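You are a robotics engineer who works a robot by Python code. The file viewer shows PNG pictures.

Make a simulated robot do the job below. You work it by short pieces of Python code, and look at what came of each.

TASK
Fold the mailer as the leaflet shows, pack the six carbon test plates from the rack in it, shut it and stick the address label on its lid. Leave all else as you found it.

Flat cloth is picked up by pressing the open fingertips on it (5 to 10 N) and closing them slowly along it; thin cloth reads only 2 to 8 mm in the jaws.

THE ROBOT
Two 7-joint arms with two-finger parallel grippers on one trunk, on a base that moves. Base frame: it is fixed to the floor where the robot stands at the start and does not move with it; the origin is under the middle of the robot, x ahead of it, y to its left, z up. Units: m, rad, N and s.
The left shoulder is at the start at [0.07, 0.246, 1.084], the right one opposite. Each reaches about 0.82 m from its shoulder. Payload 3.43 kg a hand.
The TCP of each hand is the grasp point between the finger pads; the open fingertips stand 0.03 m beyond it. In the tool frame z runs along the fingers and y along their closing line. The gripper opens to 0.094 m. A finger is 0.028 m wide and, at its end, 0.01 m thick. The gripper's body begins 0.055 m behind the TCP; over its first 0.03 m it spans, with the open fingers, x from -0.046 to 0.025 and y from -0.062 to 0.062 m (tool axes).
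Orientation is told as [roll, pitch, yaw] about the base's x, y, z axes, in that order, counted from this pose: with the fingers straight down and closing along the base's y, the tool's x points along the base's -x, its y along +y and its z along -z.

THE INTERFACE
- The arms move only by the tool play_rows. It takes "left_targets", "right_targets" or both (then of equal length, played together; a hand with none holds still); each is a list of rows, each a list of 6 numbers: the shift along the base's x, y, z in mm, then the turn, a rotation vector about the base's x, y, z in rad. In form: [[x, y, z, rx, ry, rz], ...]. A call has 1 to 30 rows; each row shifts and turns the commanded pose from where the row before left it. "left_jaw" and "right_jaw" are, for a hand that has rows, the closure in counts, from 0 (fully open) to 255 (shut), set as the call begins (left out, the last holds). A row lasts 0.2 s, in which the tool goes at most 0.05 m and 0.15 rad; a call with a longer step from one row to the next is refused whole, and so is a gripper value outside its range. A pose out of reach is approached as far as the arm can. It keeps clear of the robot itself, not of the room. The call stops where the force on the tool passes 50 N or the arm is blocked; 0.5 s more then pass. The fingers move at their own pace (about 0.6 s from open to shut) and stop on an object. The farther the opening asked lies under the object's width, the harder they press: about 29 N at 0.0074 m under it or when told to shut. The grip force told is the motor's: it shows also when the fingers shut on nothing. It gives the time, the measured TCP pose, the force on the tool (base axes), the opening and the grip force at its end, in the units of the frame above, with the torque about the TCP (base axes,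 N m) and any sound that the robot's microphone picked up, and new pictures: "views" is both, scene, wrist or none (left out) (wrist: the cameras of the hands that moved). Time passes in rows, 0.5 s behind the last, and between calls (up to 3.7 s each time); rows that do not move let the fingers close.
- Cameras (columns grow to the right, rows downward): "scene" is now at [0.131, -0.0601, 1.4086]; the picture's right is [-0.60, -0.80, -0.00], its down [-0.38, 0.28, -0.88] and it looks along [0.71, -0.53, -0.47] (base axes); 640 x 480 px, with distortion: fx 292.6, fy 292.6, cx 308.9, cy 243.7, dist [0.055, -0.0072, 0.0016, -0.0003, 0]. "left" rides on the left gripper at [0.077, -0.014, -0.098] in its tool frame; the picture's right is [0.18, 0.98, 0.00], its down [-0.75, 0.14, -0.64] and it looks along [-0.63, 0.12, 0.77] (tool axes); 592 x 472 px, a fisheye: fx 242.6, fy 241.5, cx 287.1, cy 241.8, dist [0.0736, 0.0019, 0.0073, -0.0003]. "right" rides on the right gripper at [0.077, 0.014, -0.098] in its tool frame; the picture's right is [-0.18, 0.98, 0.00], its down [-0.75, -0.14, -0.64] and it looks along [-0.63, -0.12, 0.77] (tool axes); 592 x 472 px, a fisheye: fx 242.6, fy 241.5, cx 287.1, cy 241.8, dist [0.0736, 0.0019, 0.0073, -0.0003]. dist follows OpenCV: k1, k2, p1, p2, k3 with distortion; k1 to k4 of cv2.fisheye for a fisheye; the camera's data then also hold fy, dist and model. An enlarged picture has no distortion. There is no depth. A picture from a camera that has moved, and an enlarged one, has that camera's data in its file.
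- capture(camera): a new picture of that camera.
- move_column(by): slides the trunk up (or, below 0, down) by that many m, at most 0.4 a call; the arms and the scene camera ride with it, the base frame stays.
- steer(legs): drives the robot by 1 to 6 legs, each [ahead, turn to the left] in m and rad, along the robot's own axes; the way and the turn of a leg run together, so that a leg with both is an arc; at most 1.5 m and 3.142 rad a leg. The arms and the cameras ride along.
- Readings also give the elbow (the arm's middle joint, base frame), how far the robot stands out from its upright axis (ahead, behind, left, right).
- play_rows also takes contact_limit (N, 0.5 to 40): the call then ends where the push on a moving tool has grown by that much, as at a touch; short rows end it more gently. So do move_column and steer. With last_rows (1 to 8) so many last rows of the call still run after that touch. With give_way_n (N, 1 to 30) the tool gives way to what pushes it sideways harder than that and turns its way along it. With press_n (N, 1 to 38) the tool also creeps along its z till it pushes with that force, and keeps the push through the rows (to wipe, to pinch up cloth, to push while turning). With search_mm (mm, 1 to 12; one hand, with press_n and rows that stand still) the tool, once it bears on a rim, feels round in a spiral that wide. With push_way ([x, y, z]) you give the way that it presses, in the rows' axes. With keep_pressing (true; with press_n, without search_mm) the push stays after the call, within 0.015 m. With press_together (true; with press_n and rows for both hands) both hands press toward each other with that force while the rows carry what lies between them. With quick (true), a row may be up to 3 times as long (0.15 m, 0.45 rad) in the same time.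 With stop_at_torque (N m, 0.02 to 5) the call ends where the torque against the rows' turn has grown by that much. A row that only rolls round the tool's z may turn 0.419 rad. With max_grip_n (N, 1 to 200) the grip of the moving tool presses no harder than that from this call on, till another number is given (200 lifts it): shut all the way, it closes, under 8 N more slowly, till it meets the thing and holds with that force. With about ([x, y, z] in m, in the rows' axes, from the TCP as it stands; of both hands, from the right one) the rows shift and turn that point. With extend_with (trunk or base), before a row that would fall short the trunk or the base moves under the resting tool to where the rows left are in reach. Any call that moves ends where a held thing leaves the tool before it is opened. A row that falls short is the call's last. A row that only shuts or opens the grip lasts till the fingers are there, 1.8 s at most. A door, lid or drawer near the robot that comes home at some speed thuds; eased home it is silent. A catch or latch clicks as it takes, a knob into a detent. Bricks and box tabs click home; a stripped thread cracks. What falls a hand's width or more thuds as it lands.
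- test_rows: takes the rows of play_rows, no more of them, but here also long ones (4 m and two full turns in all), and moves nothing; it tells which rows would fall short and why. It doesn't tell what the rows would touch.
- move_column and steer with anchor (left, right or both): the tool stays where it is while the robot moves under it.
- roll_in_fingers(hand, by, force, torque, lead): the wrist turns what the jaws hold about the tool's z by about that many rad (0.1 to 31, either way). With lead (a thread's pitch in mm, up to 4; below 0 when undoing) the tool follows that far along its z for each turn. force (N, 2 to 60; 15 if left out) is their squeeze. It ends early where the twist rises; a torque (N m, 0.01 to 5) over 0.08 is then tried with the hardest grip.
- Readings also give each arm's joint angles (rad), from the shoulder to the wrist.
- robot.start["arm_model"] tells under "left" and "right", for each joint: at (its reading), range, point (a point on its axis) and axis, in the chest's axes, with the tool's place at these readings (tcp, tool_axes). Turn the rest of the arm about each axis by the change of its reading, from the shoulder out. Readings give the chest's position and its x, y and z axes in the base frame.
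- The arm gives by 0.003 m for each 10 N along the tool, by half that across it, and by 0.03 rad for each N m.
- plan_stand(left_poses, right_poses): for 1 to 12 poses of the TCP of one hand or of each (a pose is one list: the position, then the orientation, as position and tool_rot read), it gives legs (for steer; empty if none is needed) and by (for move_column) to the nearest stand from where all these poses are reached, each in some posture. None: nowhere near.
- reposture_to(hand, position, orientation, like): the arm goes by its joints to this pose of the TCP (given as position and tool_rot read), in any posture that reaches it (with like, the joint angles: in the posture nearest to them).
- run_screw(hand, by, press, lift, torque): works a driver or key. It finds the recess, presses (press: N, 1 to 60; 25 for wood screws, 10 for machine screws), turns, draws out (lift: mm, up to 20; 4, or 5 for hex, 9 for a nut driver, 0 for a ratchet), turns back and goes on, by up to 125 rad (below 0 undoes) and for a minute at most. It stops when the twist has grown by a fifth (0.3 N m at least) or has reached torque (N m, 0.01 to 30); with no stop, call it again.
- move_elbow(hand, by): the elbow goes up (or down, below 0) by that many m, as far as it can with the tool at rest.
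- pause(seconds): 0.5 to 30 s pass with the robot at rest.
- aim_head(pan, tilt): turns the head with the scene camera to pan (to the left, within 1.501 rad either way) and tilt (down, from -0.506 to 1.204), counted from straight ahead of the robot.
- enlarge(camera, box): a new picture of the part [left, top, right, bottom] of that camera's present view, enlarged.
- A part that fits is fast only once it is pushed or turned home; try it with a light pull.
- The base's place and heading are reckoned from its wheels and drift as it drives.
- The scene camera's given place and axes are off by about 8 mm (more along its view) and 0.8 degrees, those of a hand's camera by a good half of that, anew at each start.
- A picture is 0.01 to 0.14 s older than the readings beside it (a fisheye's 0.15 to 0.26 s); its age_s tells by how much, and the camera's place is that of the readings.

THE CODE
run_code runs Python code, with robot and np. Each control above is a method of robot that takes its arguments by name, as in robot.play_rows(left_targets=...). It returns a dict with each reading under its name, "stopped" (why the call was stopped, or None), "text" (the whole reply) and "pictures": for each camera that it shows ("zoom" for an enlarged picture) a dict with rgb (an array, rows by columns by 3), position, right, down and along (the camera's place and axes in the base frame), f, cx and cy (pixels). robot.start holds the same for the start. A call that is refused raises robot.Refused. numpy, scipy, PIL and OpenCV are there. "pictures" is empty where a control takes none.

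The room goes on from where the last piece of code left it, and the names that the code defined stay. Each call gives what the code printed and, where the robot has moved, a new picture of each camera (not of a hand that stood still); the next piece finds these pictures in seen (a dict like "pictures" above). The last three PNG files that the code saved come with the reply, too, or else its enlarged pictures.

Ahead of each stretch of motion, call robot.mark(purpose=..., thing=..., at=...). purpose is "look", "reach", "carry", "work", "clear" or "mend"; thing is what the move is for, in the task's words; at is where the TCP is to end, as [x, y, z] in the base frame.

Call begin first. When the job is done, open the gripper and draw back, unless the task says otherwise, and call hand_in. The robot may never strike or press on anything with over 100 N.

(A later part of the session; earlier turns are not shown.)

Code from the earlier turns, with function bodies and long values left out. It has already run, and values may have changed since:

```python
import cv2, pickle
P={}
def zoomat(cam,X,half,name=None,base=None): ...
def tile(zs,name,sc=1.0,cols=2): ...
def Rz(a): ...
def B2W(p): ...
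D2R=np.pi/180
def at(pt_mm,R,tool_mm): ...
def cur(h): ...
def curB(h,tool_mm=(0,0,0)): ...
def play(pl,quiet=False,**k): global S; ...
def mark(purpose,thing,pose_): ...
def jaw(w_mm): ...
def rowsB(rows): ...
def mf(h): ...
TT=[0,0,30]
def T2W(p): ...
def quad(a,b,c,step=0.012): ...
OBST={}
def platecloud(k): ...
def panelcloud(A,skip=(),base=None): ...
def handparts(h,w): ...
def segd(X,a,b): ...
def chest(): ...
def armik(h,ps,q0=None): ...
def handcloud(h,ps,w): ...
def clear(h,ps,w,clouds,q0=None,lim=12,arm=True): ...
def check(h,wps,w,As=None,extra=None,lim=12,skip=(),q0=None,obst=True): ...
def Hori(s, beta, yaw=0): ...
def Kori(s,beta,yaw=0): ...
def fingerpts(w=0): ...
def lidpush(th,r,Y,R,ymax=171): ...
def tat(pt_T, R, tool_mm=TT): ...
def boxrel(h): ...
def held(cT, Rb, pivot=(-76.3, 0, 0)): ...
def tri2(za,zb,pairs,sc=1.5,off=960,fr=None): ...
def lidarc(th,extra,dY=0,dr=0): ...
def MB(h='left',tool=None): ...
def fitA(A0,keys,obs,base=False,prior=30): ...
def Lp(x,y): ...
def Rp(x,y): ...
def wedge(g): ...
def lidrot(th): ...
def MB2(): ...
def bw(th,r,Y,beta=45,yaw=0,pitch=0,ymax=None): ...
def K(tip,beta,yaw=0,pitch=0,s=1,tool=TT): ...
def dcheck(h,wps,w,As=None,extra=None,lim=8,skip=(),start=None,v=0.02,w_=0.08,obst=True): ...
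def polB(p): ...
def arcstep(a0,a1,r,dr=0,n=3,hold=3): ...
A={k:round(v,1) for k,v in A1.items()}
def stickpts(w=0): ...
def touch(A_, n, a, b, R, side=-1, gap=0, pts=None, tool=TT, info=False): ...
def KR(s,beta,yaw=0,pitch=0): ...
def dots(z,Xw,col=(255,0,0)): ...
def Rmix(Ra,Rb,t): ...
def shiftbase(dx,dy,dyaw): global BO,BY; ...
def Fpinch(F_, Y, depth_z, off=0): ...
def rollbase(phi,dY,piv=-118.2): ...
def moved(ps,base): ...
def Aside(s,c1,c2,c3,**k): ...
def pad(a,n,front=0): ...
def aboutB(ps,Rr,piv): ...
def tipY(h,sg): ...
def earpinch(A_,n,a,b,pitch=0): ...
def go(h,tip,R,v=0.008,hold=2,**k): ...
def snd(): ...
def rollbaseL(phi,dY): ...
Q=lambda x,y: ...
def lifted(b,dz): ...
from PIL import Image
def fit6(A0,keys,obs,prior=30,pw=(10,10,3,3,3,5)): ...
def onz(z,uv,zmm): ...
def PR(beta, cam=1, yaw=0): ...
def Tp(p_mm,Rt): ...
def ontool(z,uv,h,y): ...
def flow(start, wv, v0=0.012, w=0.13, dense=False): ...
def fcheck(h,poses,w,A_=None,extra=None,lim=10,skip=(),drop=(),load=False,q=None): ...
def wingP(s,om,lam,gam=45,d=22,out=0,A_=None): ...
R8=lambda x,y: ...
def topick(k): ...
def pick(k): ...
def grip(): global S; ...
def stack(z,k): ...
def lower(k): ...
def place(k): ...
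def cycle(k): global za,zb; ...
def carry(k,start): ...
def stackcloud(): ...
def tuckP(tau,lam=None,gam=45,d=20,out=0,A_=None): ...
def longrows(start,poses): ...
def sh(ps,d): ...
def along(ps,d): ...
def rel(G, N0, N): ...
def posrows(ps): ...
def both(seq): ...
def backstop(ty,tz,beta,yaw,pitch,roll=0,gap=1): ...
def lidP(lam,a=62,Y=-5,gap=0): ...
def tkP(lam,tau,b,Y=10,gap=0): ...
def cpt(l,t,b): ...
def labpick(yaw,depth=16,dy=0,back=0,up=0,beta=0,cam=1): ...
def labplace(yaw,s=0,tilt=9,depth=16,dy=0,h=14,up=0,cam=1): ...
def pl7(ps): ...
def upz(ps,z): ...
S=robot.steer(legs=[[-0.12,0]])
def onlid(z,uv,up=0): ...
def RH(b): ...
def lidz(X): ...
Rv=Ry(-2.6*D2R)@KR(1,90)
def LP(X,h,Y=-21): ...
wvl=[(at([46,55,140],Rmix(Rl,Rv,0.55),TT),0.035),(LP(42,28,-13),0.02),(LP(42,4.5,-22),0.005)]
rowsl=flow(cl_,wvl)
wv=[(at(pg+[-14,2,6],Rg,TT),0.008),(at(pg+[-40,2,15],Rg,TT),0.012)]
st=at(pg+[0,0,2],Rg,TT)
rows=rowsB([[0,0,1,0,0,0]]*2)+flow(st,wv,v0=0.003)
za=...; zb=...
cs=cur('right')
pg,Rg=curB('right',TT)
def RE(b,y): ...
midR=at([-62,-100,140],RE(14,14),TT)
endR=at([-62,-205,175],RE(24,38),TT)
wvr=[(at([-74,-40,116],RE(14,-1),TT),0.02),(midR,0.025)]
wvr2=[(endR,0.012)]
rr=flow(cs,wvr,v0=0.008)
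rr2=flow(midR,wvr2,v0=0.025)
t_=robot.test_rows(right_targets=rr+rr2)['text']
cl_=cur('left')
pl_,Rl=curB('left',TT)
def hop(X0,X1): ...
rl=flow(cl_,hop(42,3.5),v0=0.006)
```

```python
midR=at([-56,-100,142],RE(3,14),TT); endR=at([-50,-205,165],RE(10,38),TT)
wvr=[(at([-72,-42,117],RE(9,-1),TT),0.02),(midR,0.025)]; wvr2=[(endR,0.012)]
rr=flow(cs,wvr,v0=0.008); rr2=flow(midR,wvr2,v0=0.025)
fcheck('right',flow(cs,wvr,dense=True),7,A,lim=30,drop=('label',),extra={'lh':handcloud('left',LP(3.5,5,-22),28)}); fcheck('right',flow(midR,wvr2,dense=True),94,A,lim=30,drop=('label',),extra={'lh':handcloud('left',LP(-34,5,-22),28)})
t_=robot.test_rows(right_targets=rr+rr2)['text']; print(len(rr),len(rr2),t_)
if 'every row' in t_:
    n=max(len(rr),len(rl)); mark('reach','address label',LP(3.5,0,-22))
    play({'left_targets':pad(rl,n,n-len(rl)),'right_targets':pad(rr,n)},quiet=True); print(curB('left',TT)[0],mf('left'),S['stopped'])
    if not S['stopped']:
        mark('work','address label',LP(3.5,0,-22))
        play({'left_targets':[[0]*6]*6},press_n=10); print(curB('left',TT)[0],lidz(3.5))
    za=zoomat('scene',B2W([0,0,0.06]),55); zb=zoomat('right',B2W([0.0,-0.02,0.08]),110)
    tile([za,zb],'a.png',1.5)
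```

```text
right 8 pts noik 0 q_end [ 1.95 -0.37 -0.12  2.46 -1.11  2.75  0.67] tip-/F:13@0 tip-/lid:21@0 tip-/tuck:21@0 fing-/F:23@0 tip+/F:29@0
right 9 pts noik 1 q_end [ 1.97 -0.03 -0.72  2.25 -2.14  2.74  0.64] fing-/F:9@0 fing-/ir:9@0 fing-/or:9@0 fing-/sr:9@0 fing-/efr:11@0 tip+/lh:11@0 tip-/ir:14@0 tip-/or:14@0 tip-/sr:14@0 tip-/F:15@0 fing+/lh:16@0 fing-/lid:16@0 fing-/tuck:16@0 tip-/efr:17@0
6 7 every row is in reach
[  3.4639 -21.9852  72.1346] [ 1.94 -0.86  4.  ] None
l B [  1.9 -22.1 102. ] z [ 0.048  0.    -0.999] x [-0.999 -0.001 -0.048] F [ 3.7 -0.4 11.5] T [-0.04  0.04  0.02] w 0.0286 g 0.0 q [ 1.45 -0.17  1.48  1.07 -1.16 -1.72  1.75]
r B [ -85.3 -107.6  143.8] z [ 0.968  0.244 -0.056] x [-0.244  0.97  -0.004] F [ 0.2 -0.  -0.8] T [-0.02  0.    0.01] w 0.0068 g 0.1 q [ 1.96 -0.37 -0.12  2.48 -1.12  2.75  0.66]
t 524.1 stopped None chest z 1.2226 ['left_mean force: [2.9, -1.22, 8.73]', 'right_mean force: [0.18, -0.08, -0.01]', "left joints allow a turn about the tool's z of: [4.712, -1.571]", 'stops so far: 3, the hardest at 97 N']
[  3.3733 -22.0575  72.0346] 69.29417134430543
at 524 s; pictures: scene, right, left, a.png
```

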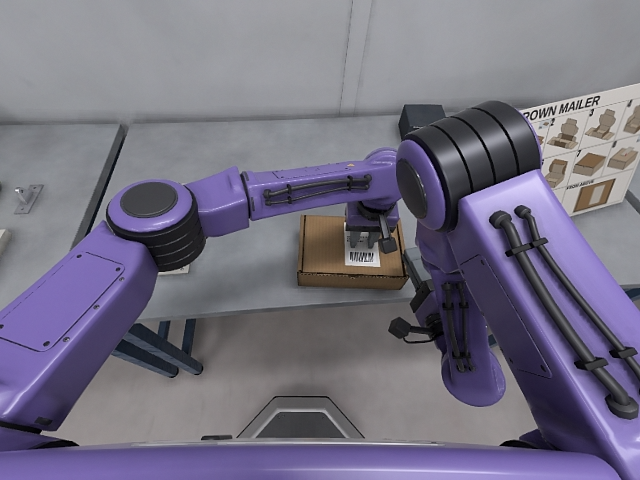

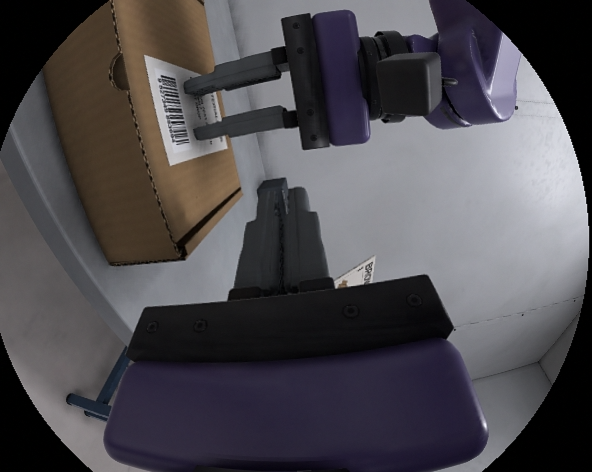

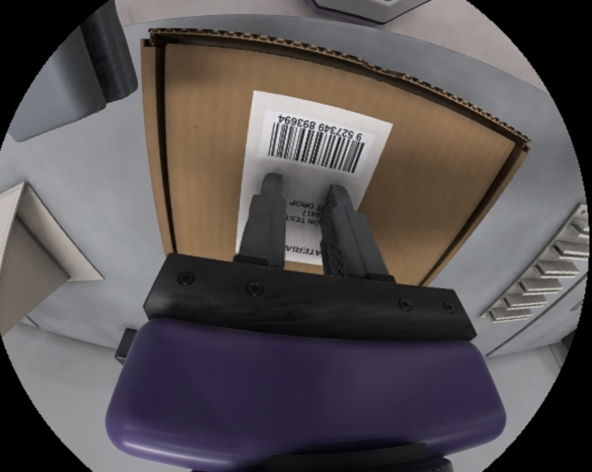

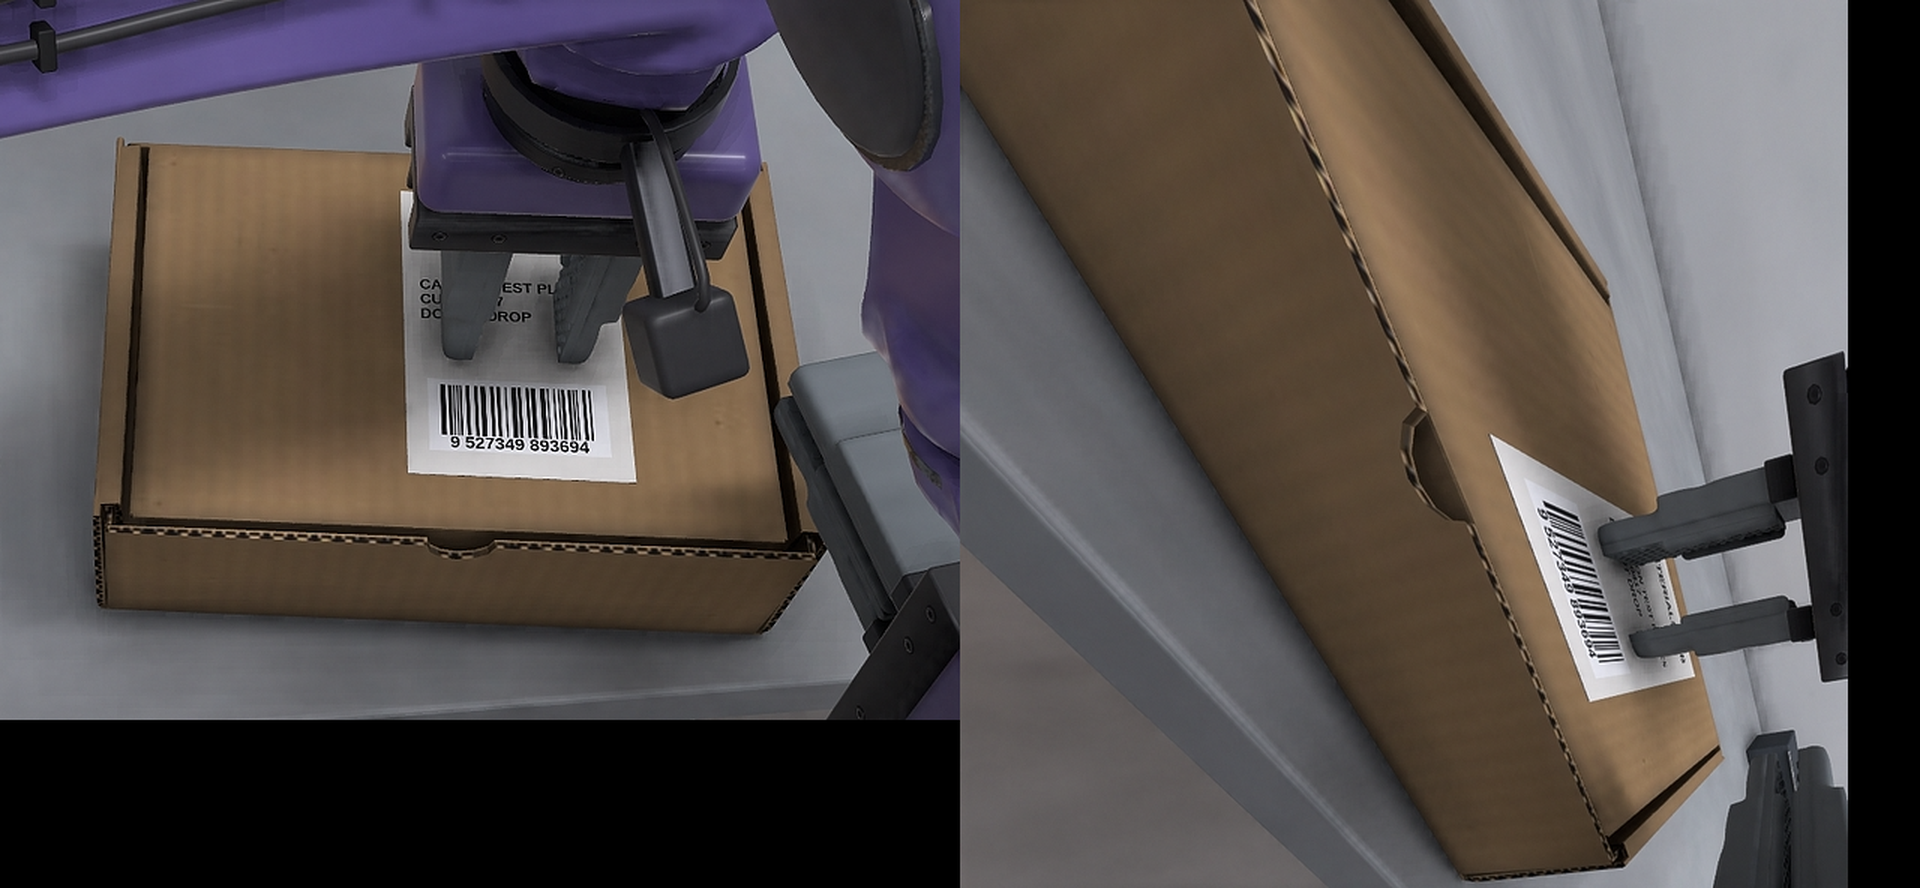

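```python
cl_=cur('left'); cs=cur('right')
wl_=[(LP(2,15,-22),0.012),(LP(-15,21,-22),0.016),(LP(-32,17,-22),0.010),(LP(-34,8,-22),0.005)]
rl=flow(cl_,wl_,v0=0.006); rr2=flow(cs,[(at([-50,-150,156],RE(6,26),TT),0.025),(endR,0.012)],v0=0.012)
n=max(len(rr2),len(rl)); pl={'left_targets':pad(rl,n,n-len(rl)),'right_targets':pad(rr2,n)}
t_=robot.test_rows(**pl)['text']; print(len(rl),len(rr2),t_)
if 'every row' in t_:
    mark('reach','address label',LP(-34,0,-22))
    play(pl,right_jaw=0,quiet=True); print(curB('left',TT)[0],mf('left'),S['stopped'])
    if not S['stopped']:
        mark('work','address label',LP(-34,0,-22))
        play({'left_targets':[[0]*6]*6},press_n=10); print(curB('left',TT)[0],lidz(-34))
    za=zoomat('scene',B2W([0,0,0.06]),55); zb=zoomat('right',B2W([0.0,-0.02,0.08]),110)
    tile([za,zb],'a.png',1.5)
```

```text
6 7 every row is in reach
[-33.6771 -22.7691  70.7291] [ 0.81 -1.28  2.2 ] None
l B [-35.  -22.7 100.6] z [ 0.044  0.001 -0.999] x [-0.999 -0.    -0.044] F [ 1.4  1.5 10.3] T [ 0.04  0.13 -0.02] w 0.028 g 0.1 q [ 1.46 -0.12  1.45  1.25 -1.16 -1.71  1.88]
r B [ -72.7 -224.   171.2] z [ 0.778  0.604 -0.172] x [-0.614  0.789 -0.005] F [-0.4  0.1  0.6] T [0.03 0.   0.  ] w 0.0942 g 0.0 q [ 2.1   0.11 -0.67  2.26 -2.02  2.41  0.82]
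t 527.6 stopped None chest z 1.2235 ['left_mean force: [0.71, 0.25, 7.73]', 'right_mean force: [-0.31, -0.01, 0.14]', "left joints allow a turn about the tool's z of: [4.887, -1.396]", 'stops so far: 3, the hardest at 97 N']
[-33.7193 -22.7098  70.6291] 67.59130630874847
at 528 s; pictures: scene, right, left, a.png
```

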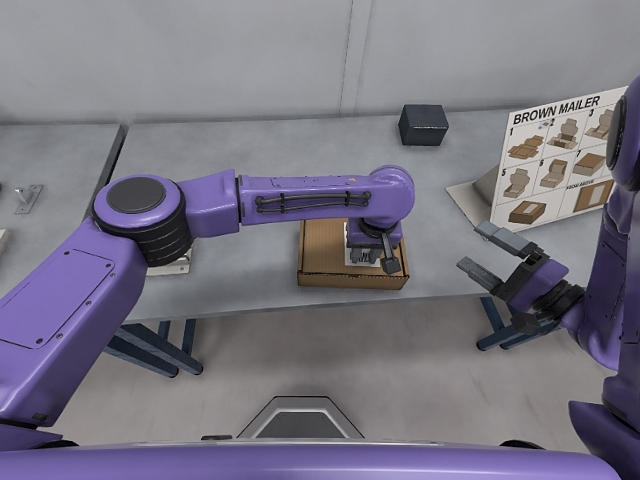

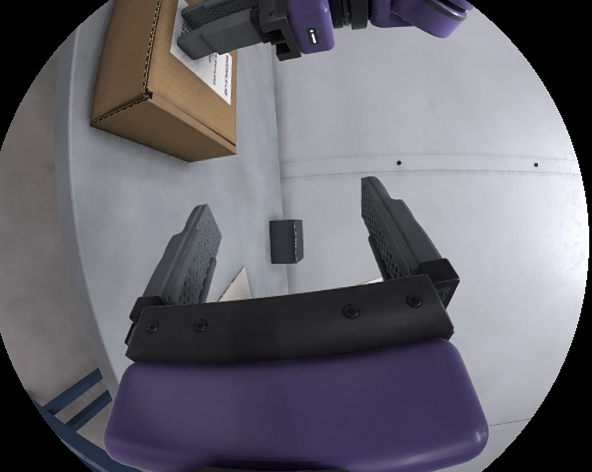

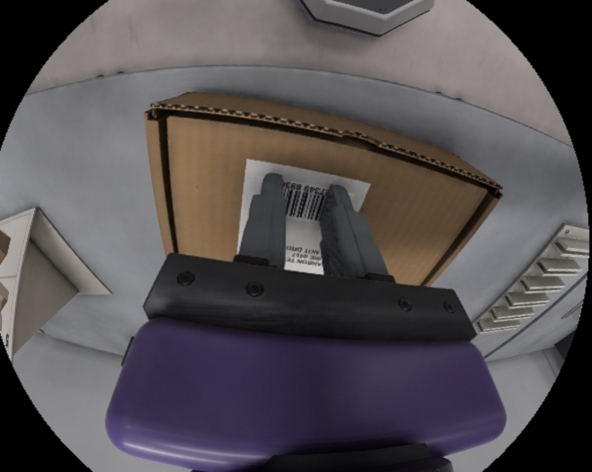

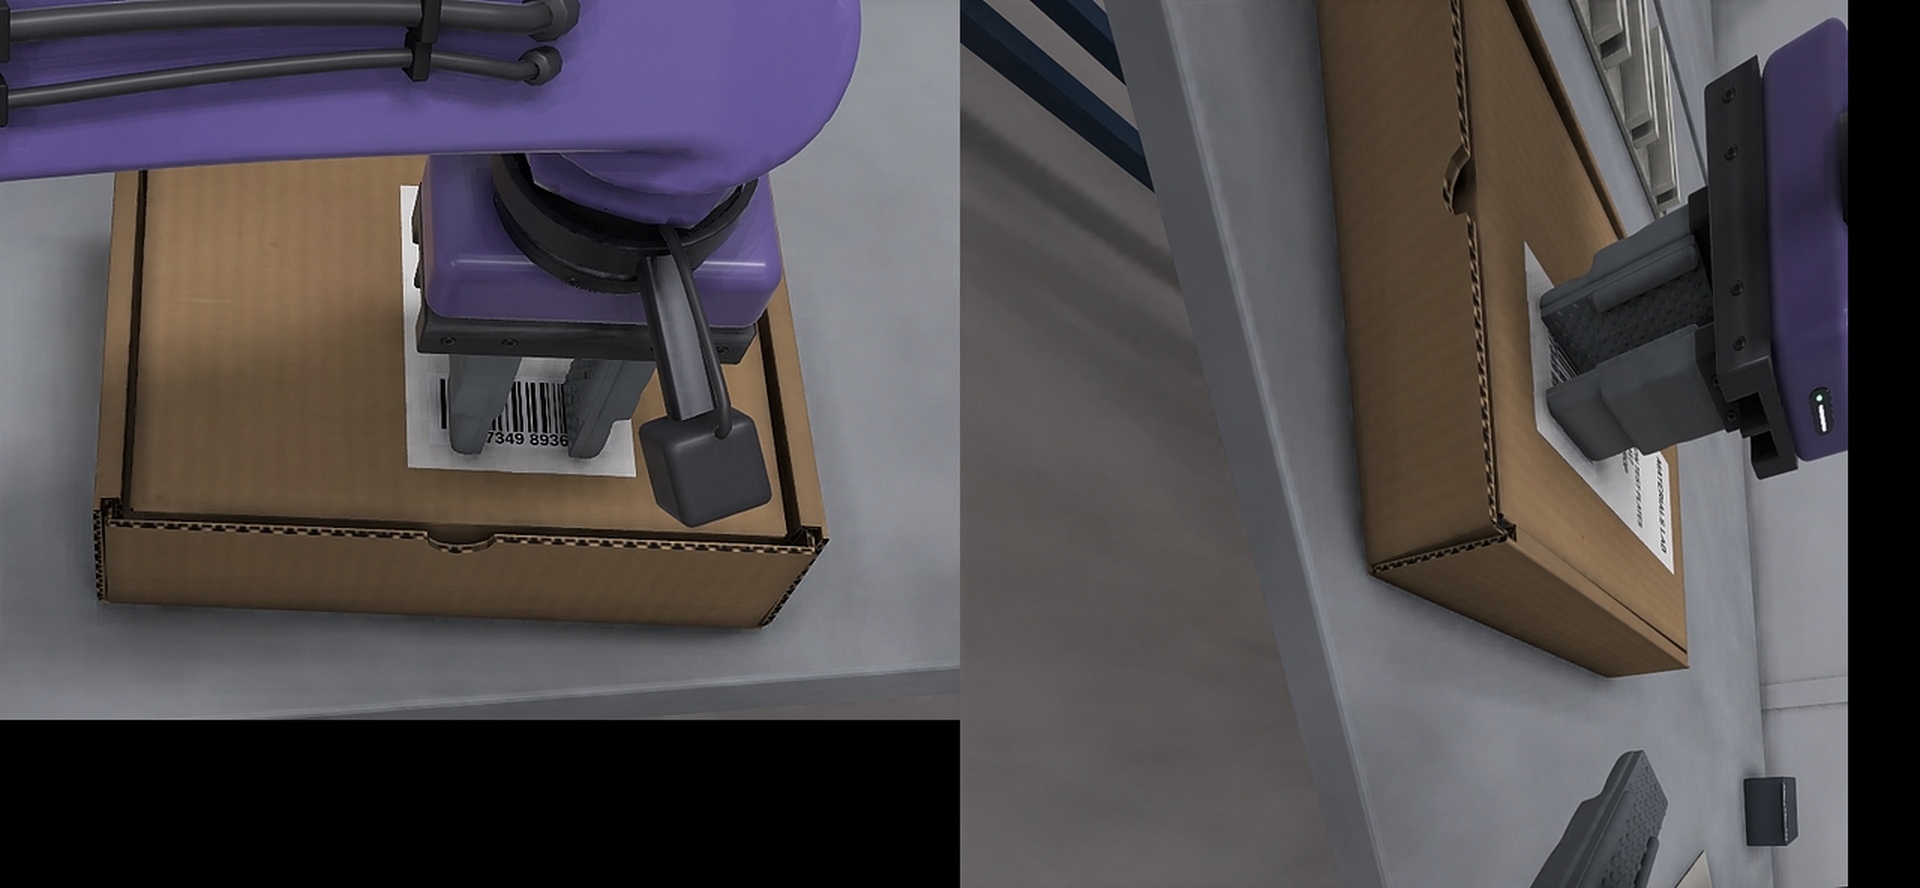

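```python
cl_=cur('left'); w1=[(LP(-34,18,-22),0.012),(LP(-30,48,-8),0.018)]
mark('clear','address label',w1[-1][0]); play({'left_targets':flow(cl_,w1,v0=0.005)})
za=zoomat('scene',B2W([0,0,0.06]),55); zb=zoomat('right',B2W([0.0,-0.02,0.07]),60)
tile([za,zb],'a.png',1.5)
zc=zoomat('left',B2W([-0.01,-0.01,0.07]),150); Image.fromarray(zc['rgb']).resize((1184,1184),Image.LANCZOS).save('b.png')
```

```text
l B [-31.9  -8.8 139.4] z [ 0.044  0.003 -0.999] x [-0.999 -0.    -0.044] F [ 0.1 -1.1  0.3] T [ 0.04 -0.   -0.03] w 0.028 g 0.1 q [ 1.53 -0.06  1.49  1.32 -1.08 -1.78  1.91]
r B [ -72.  -224.1  170.9] z [ 0.778  0.604 -0.172] x [-0.614  0.789 -0.004] F [ 0.3 -0.5 -0.3] T [ 0.04 -0.01 -0.01] w 0.0942 g 0.1 q [ 2.09  0.12 -0.66  2.25 -2.02  2.41  0.81]
t 528.9 stopped None chest z 1.226 ["left joints allow a turn about the tool's z of: [5.061, -1.571]", 'stops so far: 3, the hardest at 97 N']
at 529 s; pictures: scene, left, a.png, b.png
```

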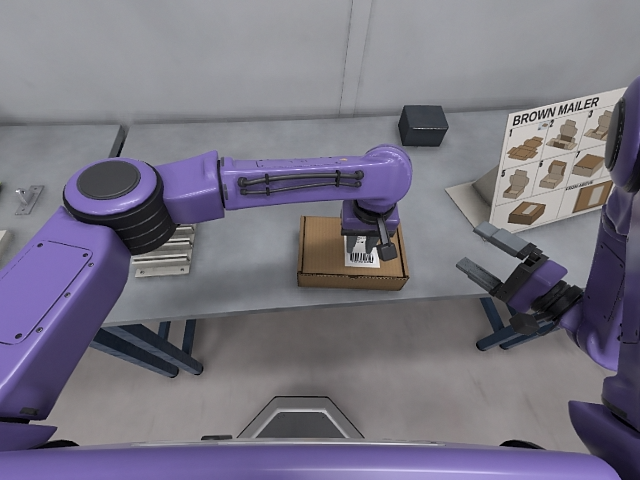

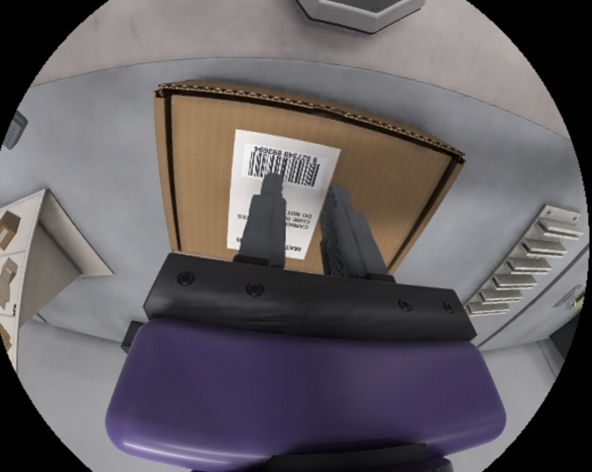

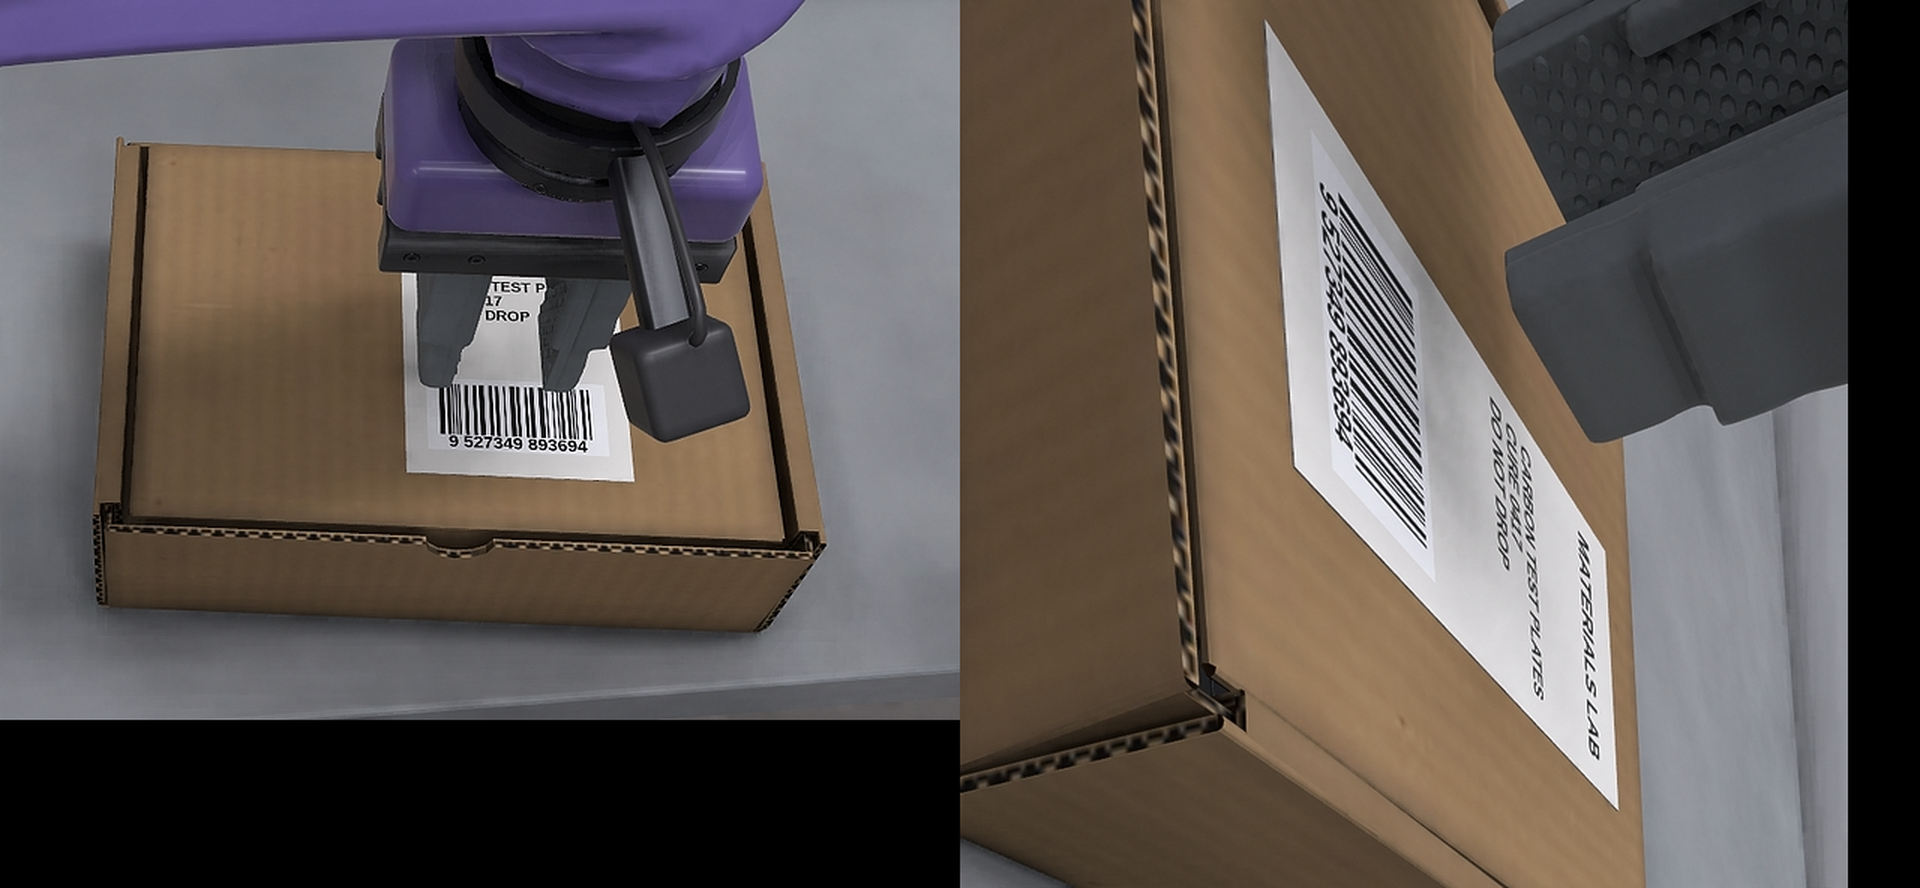

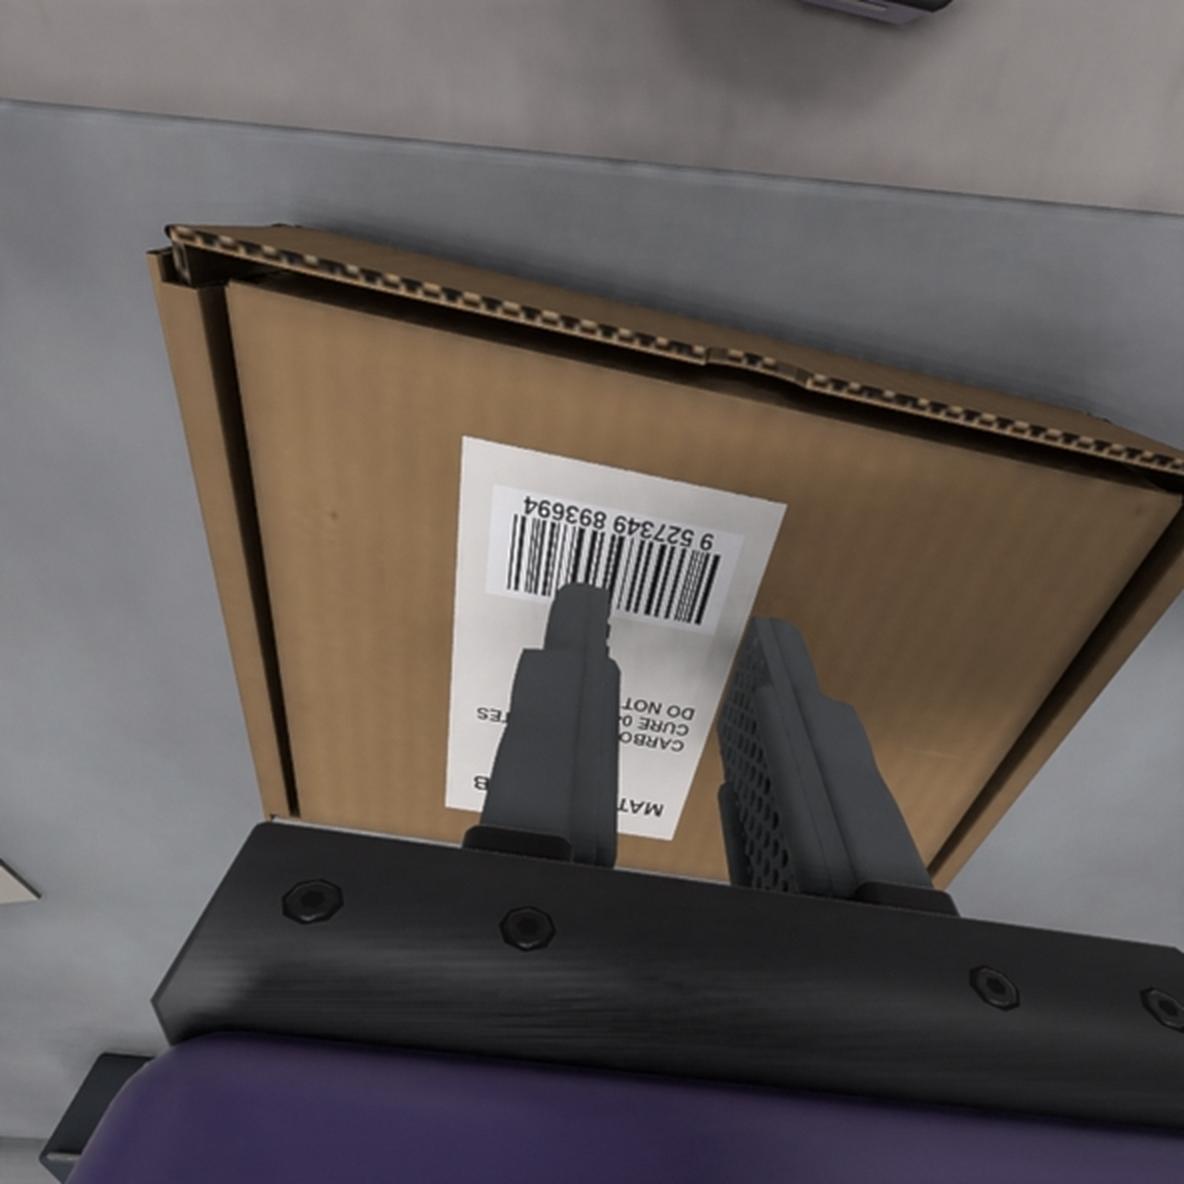

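```python
cl_=cur('left'); w2=[(at([-38,80,160],KR(1,82),TT),0.04),(at([-50,205,185],KR(1,66),TT),0.012)]
fcheck('left',flow(cl_,w2,dense=True),94,A,lim=40,drop=('label',))
rows=flow(cl_,w2,v0=0.015); t_=robot.test_rows(left_targets=rows)['text']; print(len(rows),t_)
if 'every row' in t_:
    mark('clear','mailer',w2[-1][0]); play({'left_targets':rows},left_jaw=0)
za=zoomat('scene',B2W([0,0,0.05]),60); zb=zoomat('left',B2W([0.0,0,0.05]),110)
tile([za,zb],'a.png',1.5)
Image.fromarray(robot.capture(camera='scene')['pictures']['scene']['rgb']).resize((1280,960),Image.LANCZOS).save('b.png')
Image.fromarray(P['s_scene']['rgb']).resize((1280,960),Image.LANCZOS).save('c.png')
```

```text
left 20 pts noik 0 q_end [ 1.4   0.93  1.79  2.02 -0.94 -1.58  1.51] 
10 every row is in reach
l B [-49.9 219.3 213. ] z [ 0.005 -0.408 -0.913] x [-1.    -0.    -0.005] F [ 0.7 -0.   0.3] T [-0.02  0.    0.01] w 0.0936 g 0.1 q [ 1.42  0.94  1.78  2.03 -0.94 -1.57  1.49]
r B [ -70.8 -224.6  169.6] z [ 0.778  0.604 -0.172] x [-0.614  0.789 -0.004] F [-0.6 -0.5  1. ] T [ 0.    0.01 -0.02] w 0.0942 g 0.0 q [ 2.1   0.12 -0.66  2.26 -2.02  2.41  0.82]
t 531.4 stopped None chest z 1.2248 ["left joints allow a turn about the tool's z of: [4.887, -1.571]", 'stops so far: 3, the hardest at 97 N']
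at 531 s; pictures: scene, left, a.png, b.png, c.png
```

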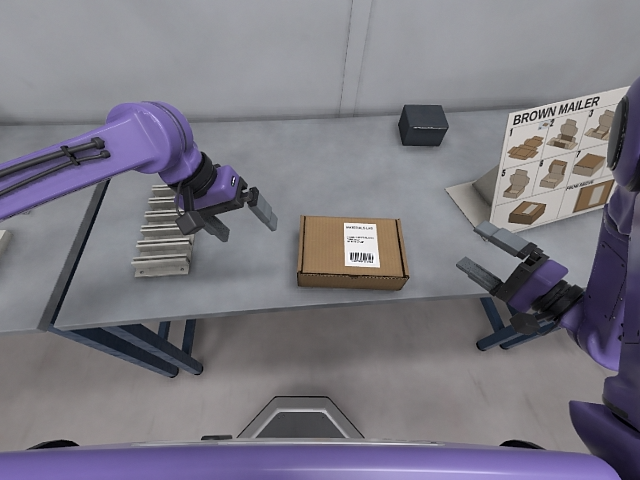

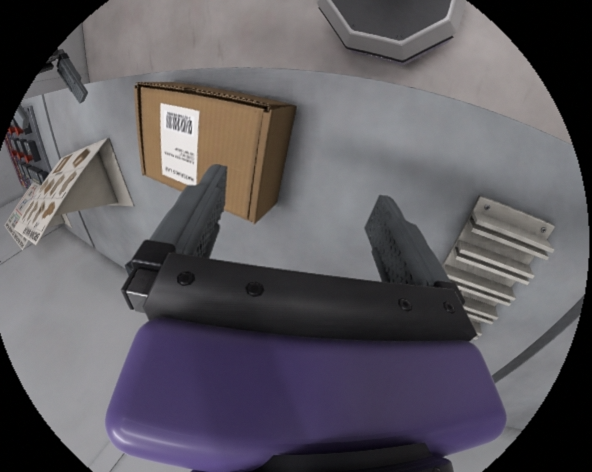

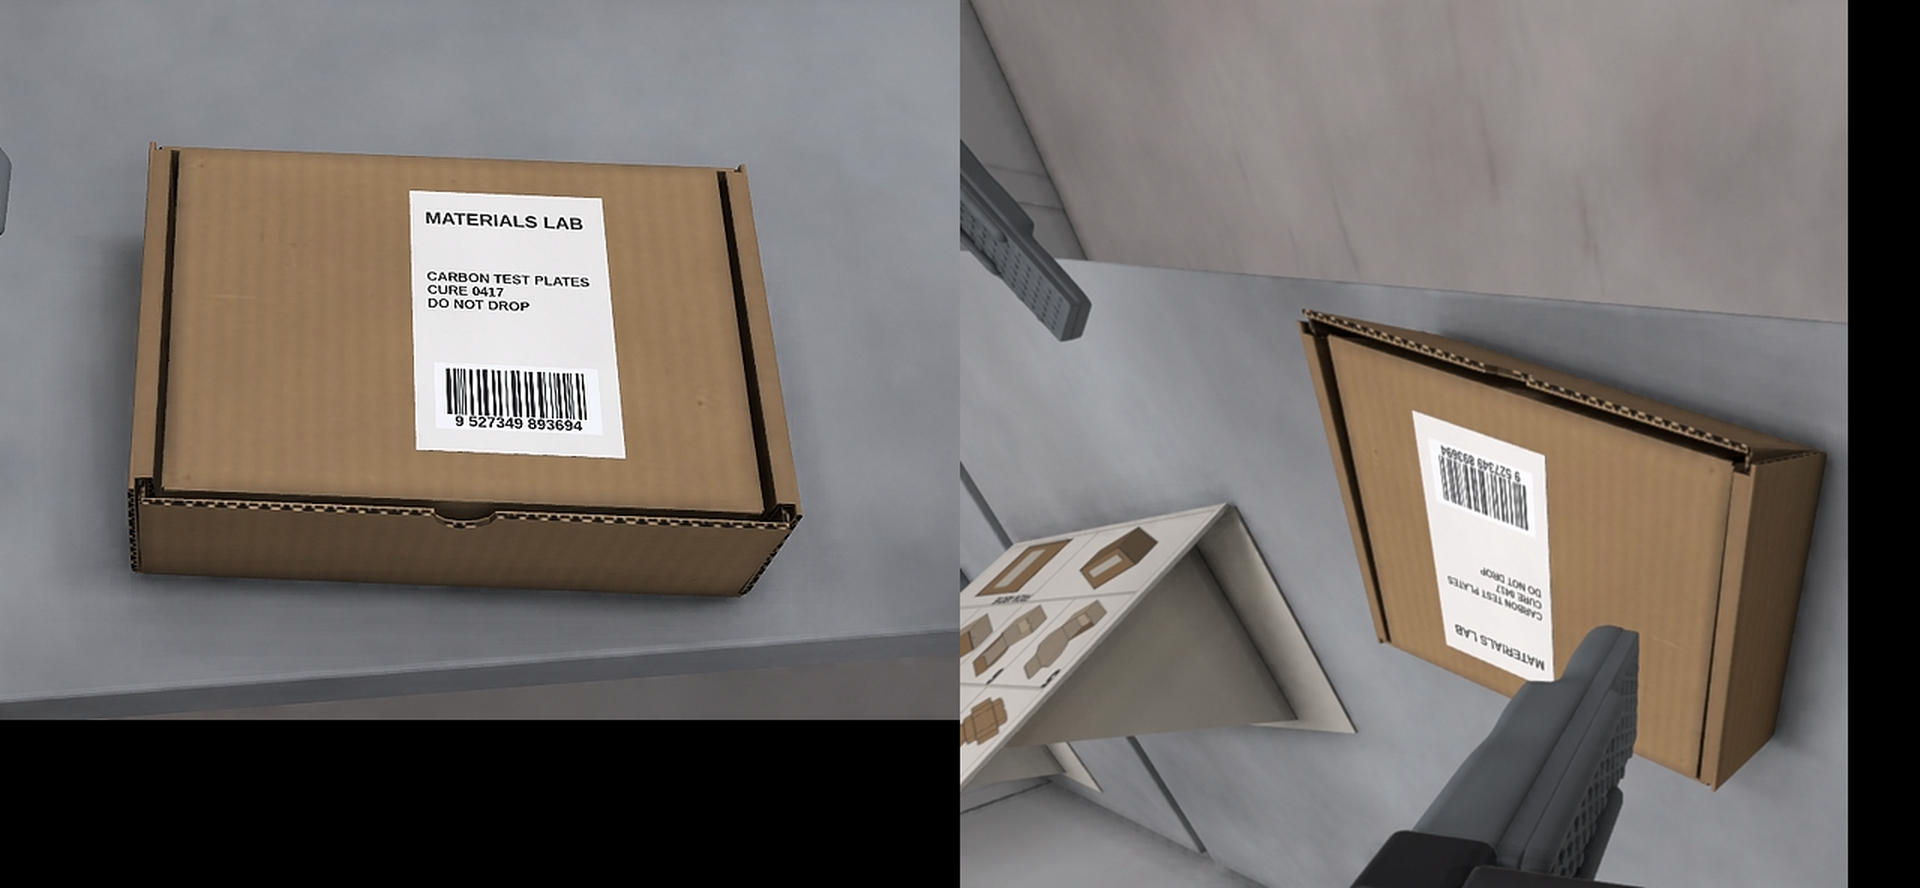

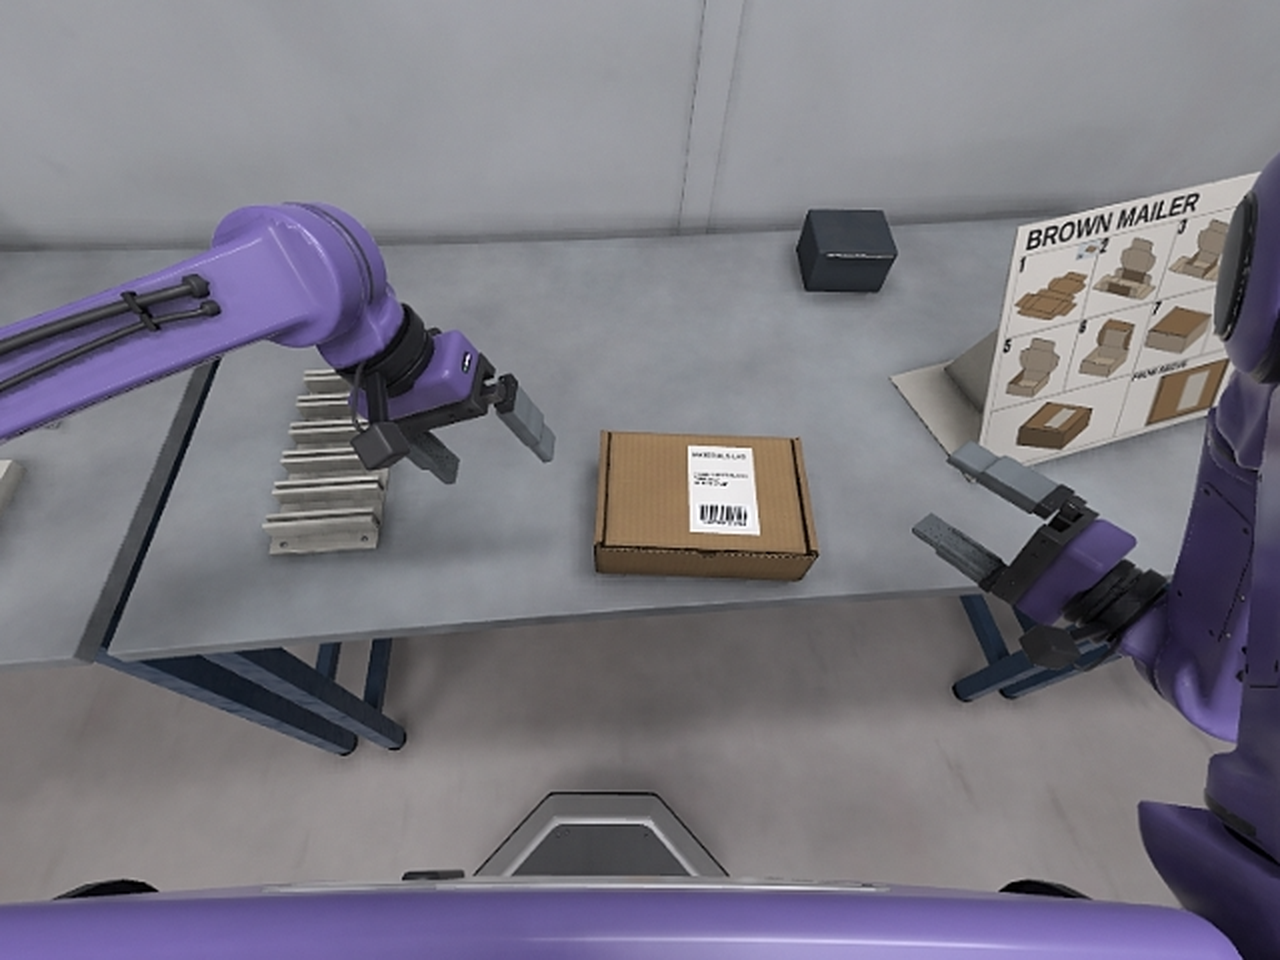

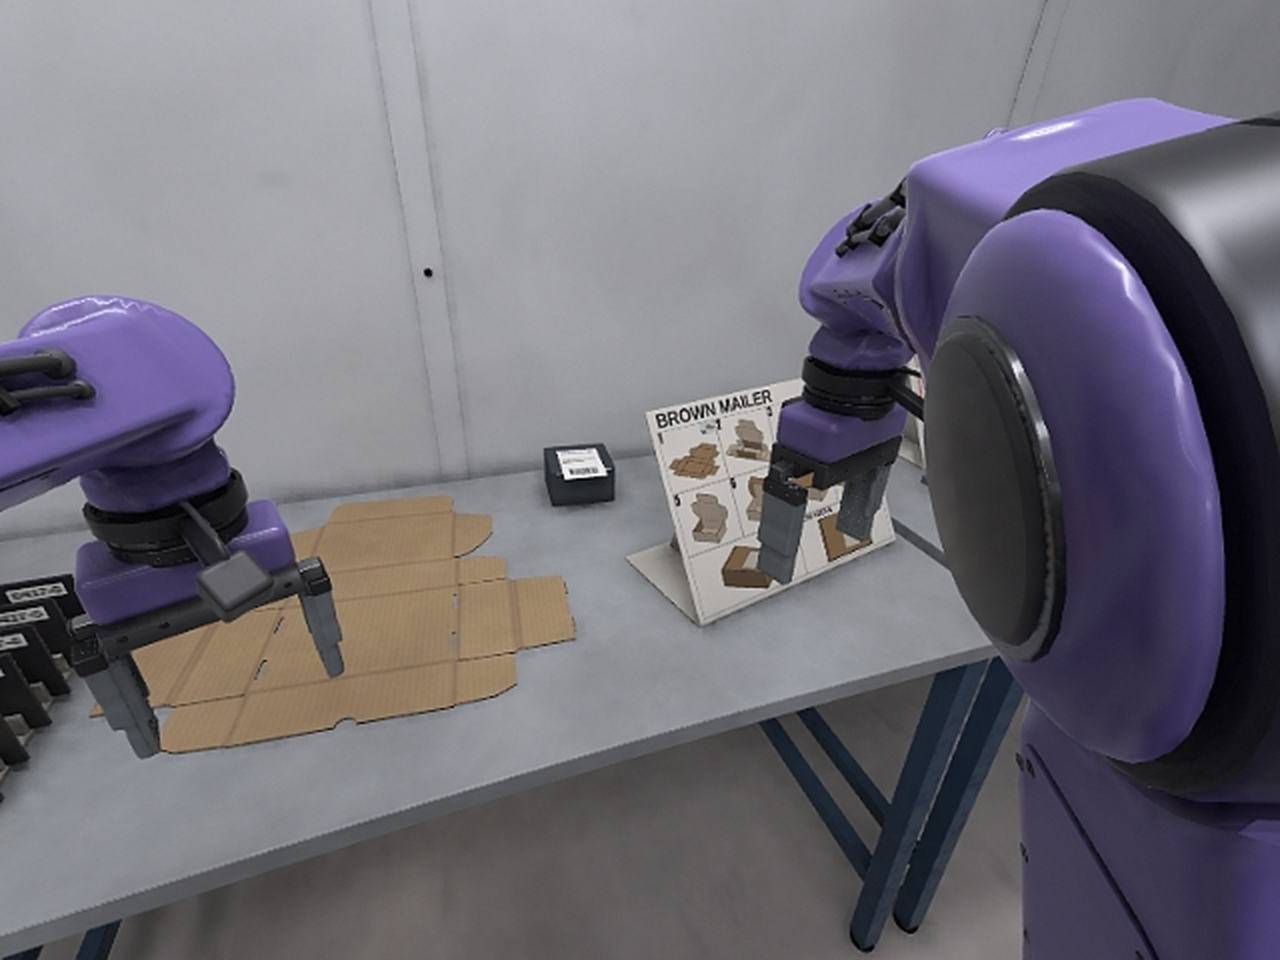

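```python
print('lid front corners'); tri2(za,zb,[((163,488),(1732,463)),((762,513),(1327,335))])
print('label corners'); tri2(za,zb,[((416,449),(1545,454)),((625,458),(1412,410)),((601,198),(1447,646))])
za1,zb1=za,zb
S=robot.pause(seconds=10); print(S['text'][-200:])
za=zoomat('scene',B2W([0,0,0.05]),60); zb=zoomat('left',B2W([0.0,0,0.05]),110)
for u,v in ((za1,za),(zb1,zb)):
    a_=cv2.GaussianBlur(cv2.cvtColor(u['rgb'],cv2.COLOR_RGB2GRAY),(0,0),1.5).astype(np.float32); b_=cv2.GaussianBlur(cv2.cvtColor(v['rgb'],cv2.COLOR_RGB2GRAY),(0,0),1.5).astype(np.float32)
    print(cv2.phaseCorrelate(a_,b_),np.percentile(np.abs(a_-b_*a_.mean()/b_.mean()),[50,99,99.9]))
tile([za,zb],'a.png',1.5)
zr=zoomat('left',OBST['rack'].mean(0),100); zq=zoomat('scene',OBST['rack'].mean(0),65); tile([zq,zr],'b.png',1.2)
```

```text
lid front corners
[-72.1 107.5  66.9] err 0.0
[ -72.5 -107.3   66.6] err 0.7
label corners
[-53.3  16.3  67.9] err 0.1
[-53.3 -59.7  68. ] err 0.4
[ 61.6 -60.5  71.3] err 0.8
06]
chest position: [0.2334, 0.1069, 1.2248]
chest axes: [[0.9181, -0.3964, -0.0001], [0.3964, 0.9181, 0.0], [0.0001, -0.0001, 1.0]]
head pan, tilt: [0.002, 0.998]
stops so far: 3, the hardest at 97 N
((0.1429967055553334, -0.1019022760388566), 1.0606536209583282) [ 0.2958  3.9385 11.2225]
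((0.5362937528979614, -0.7739442118874535), 0.6970855720943875) [ 0.8685 24.7001 45.7636]
at 541 s; pictures: scene, a.png, b.png
```

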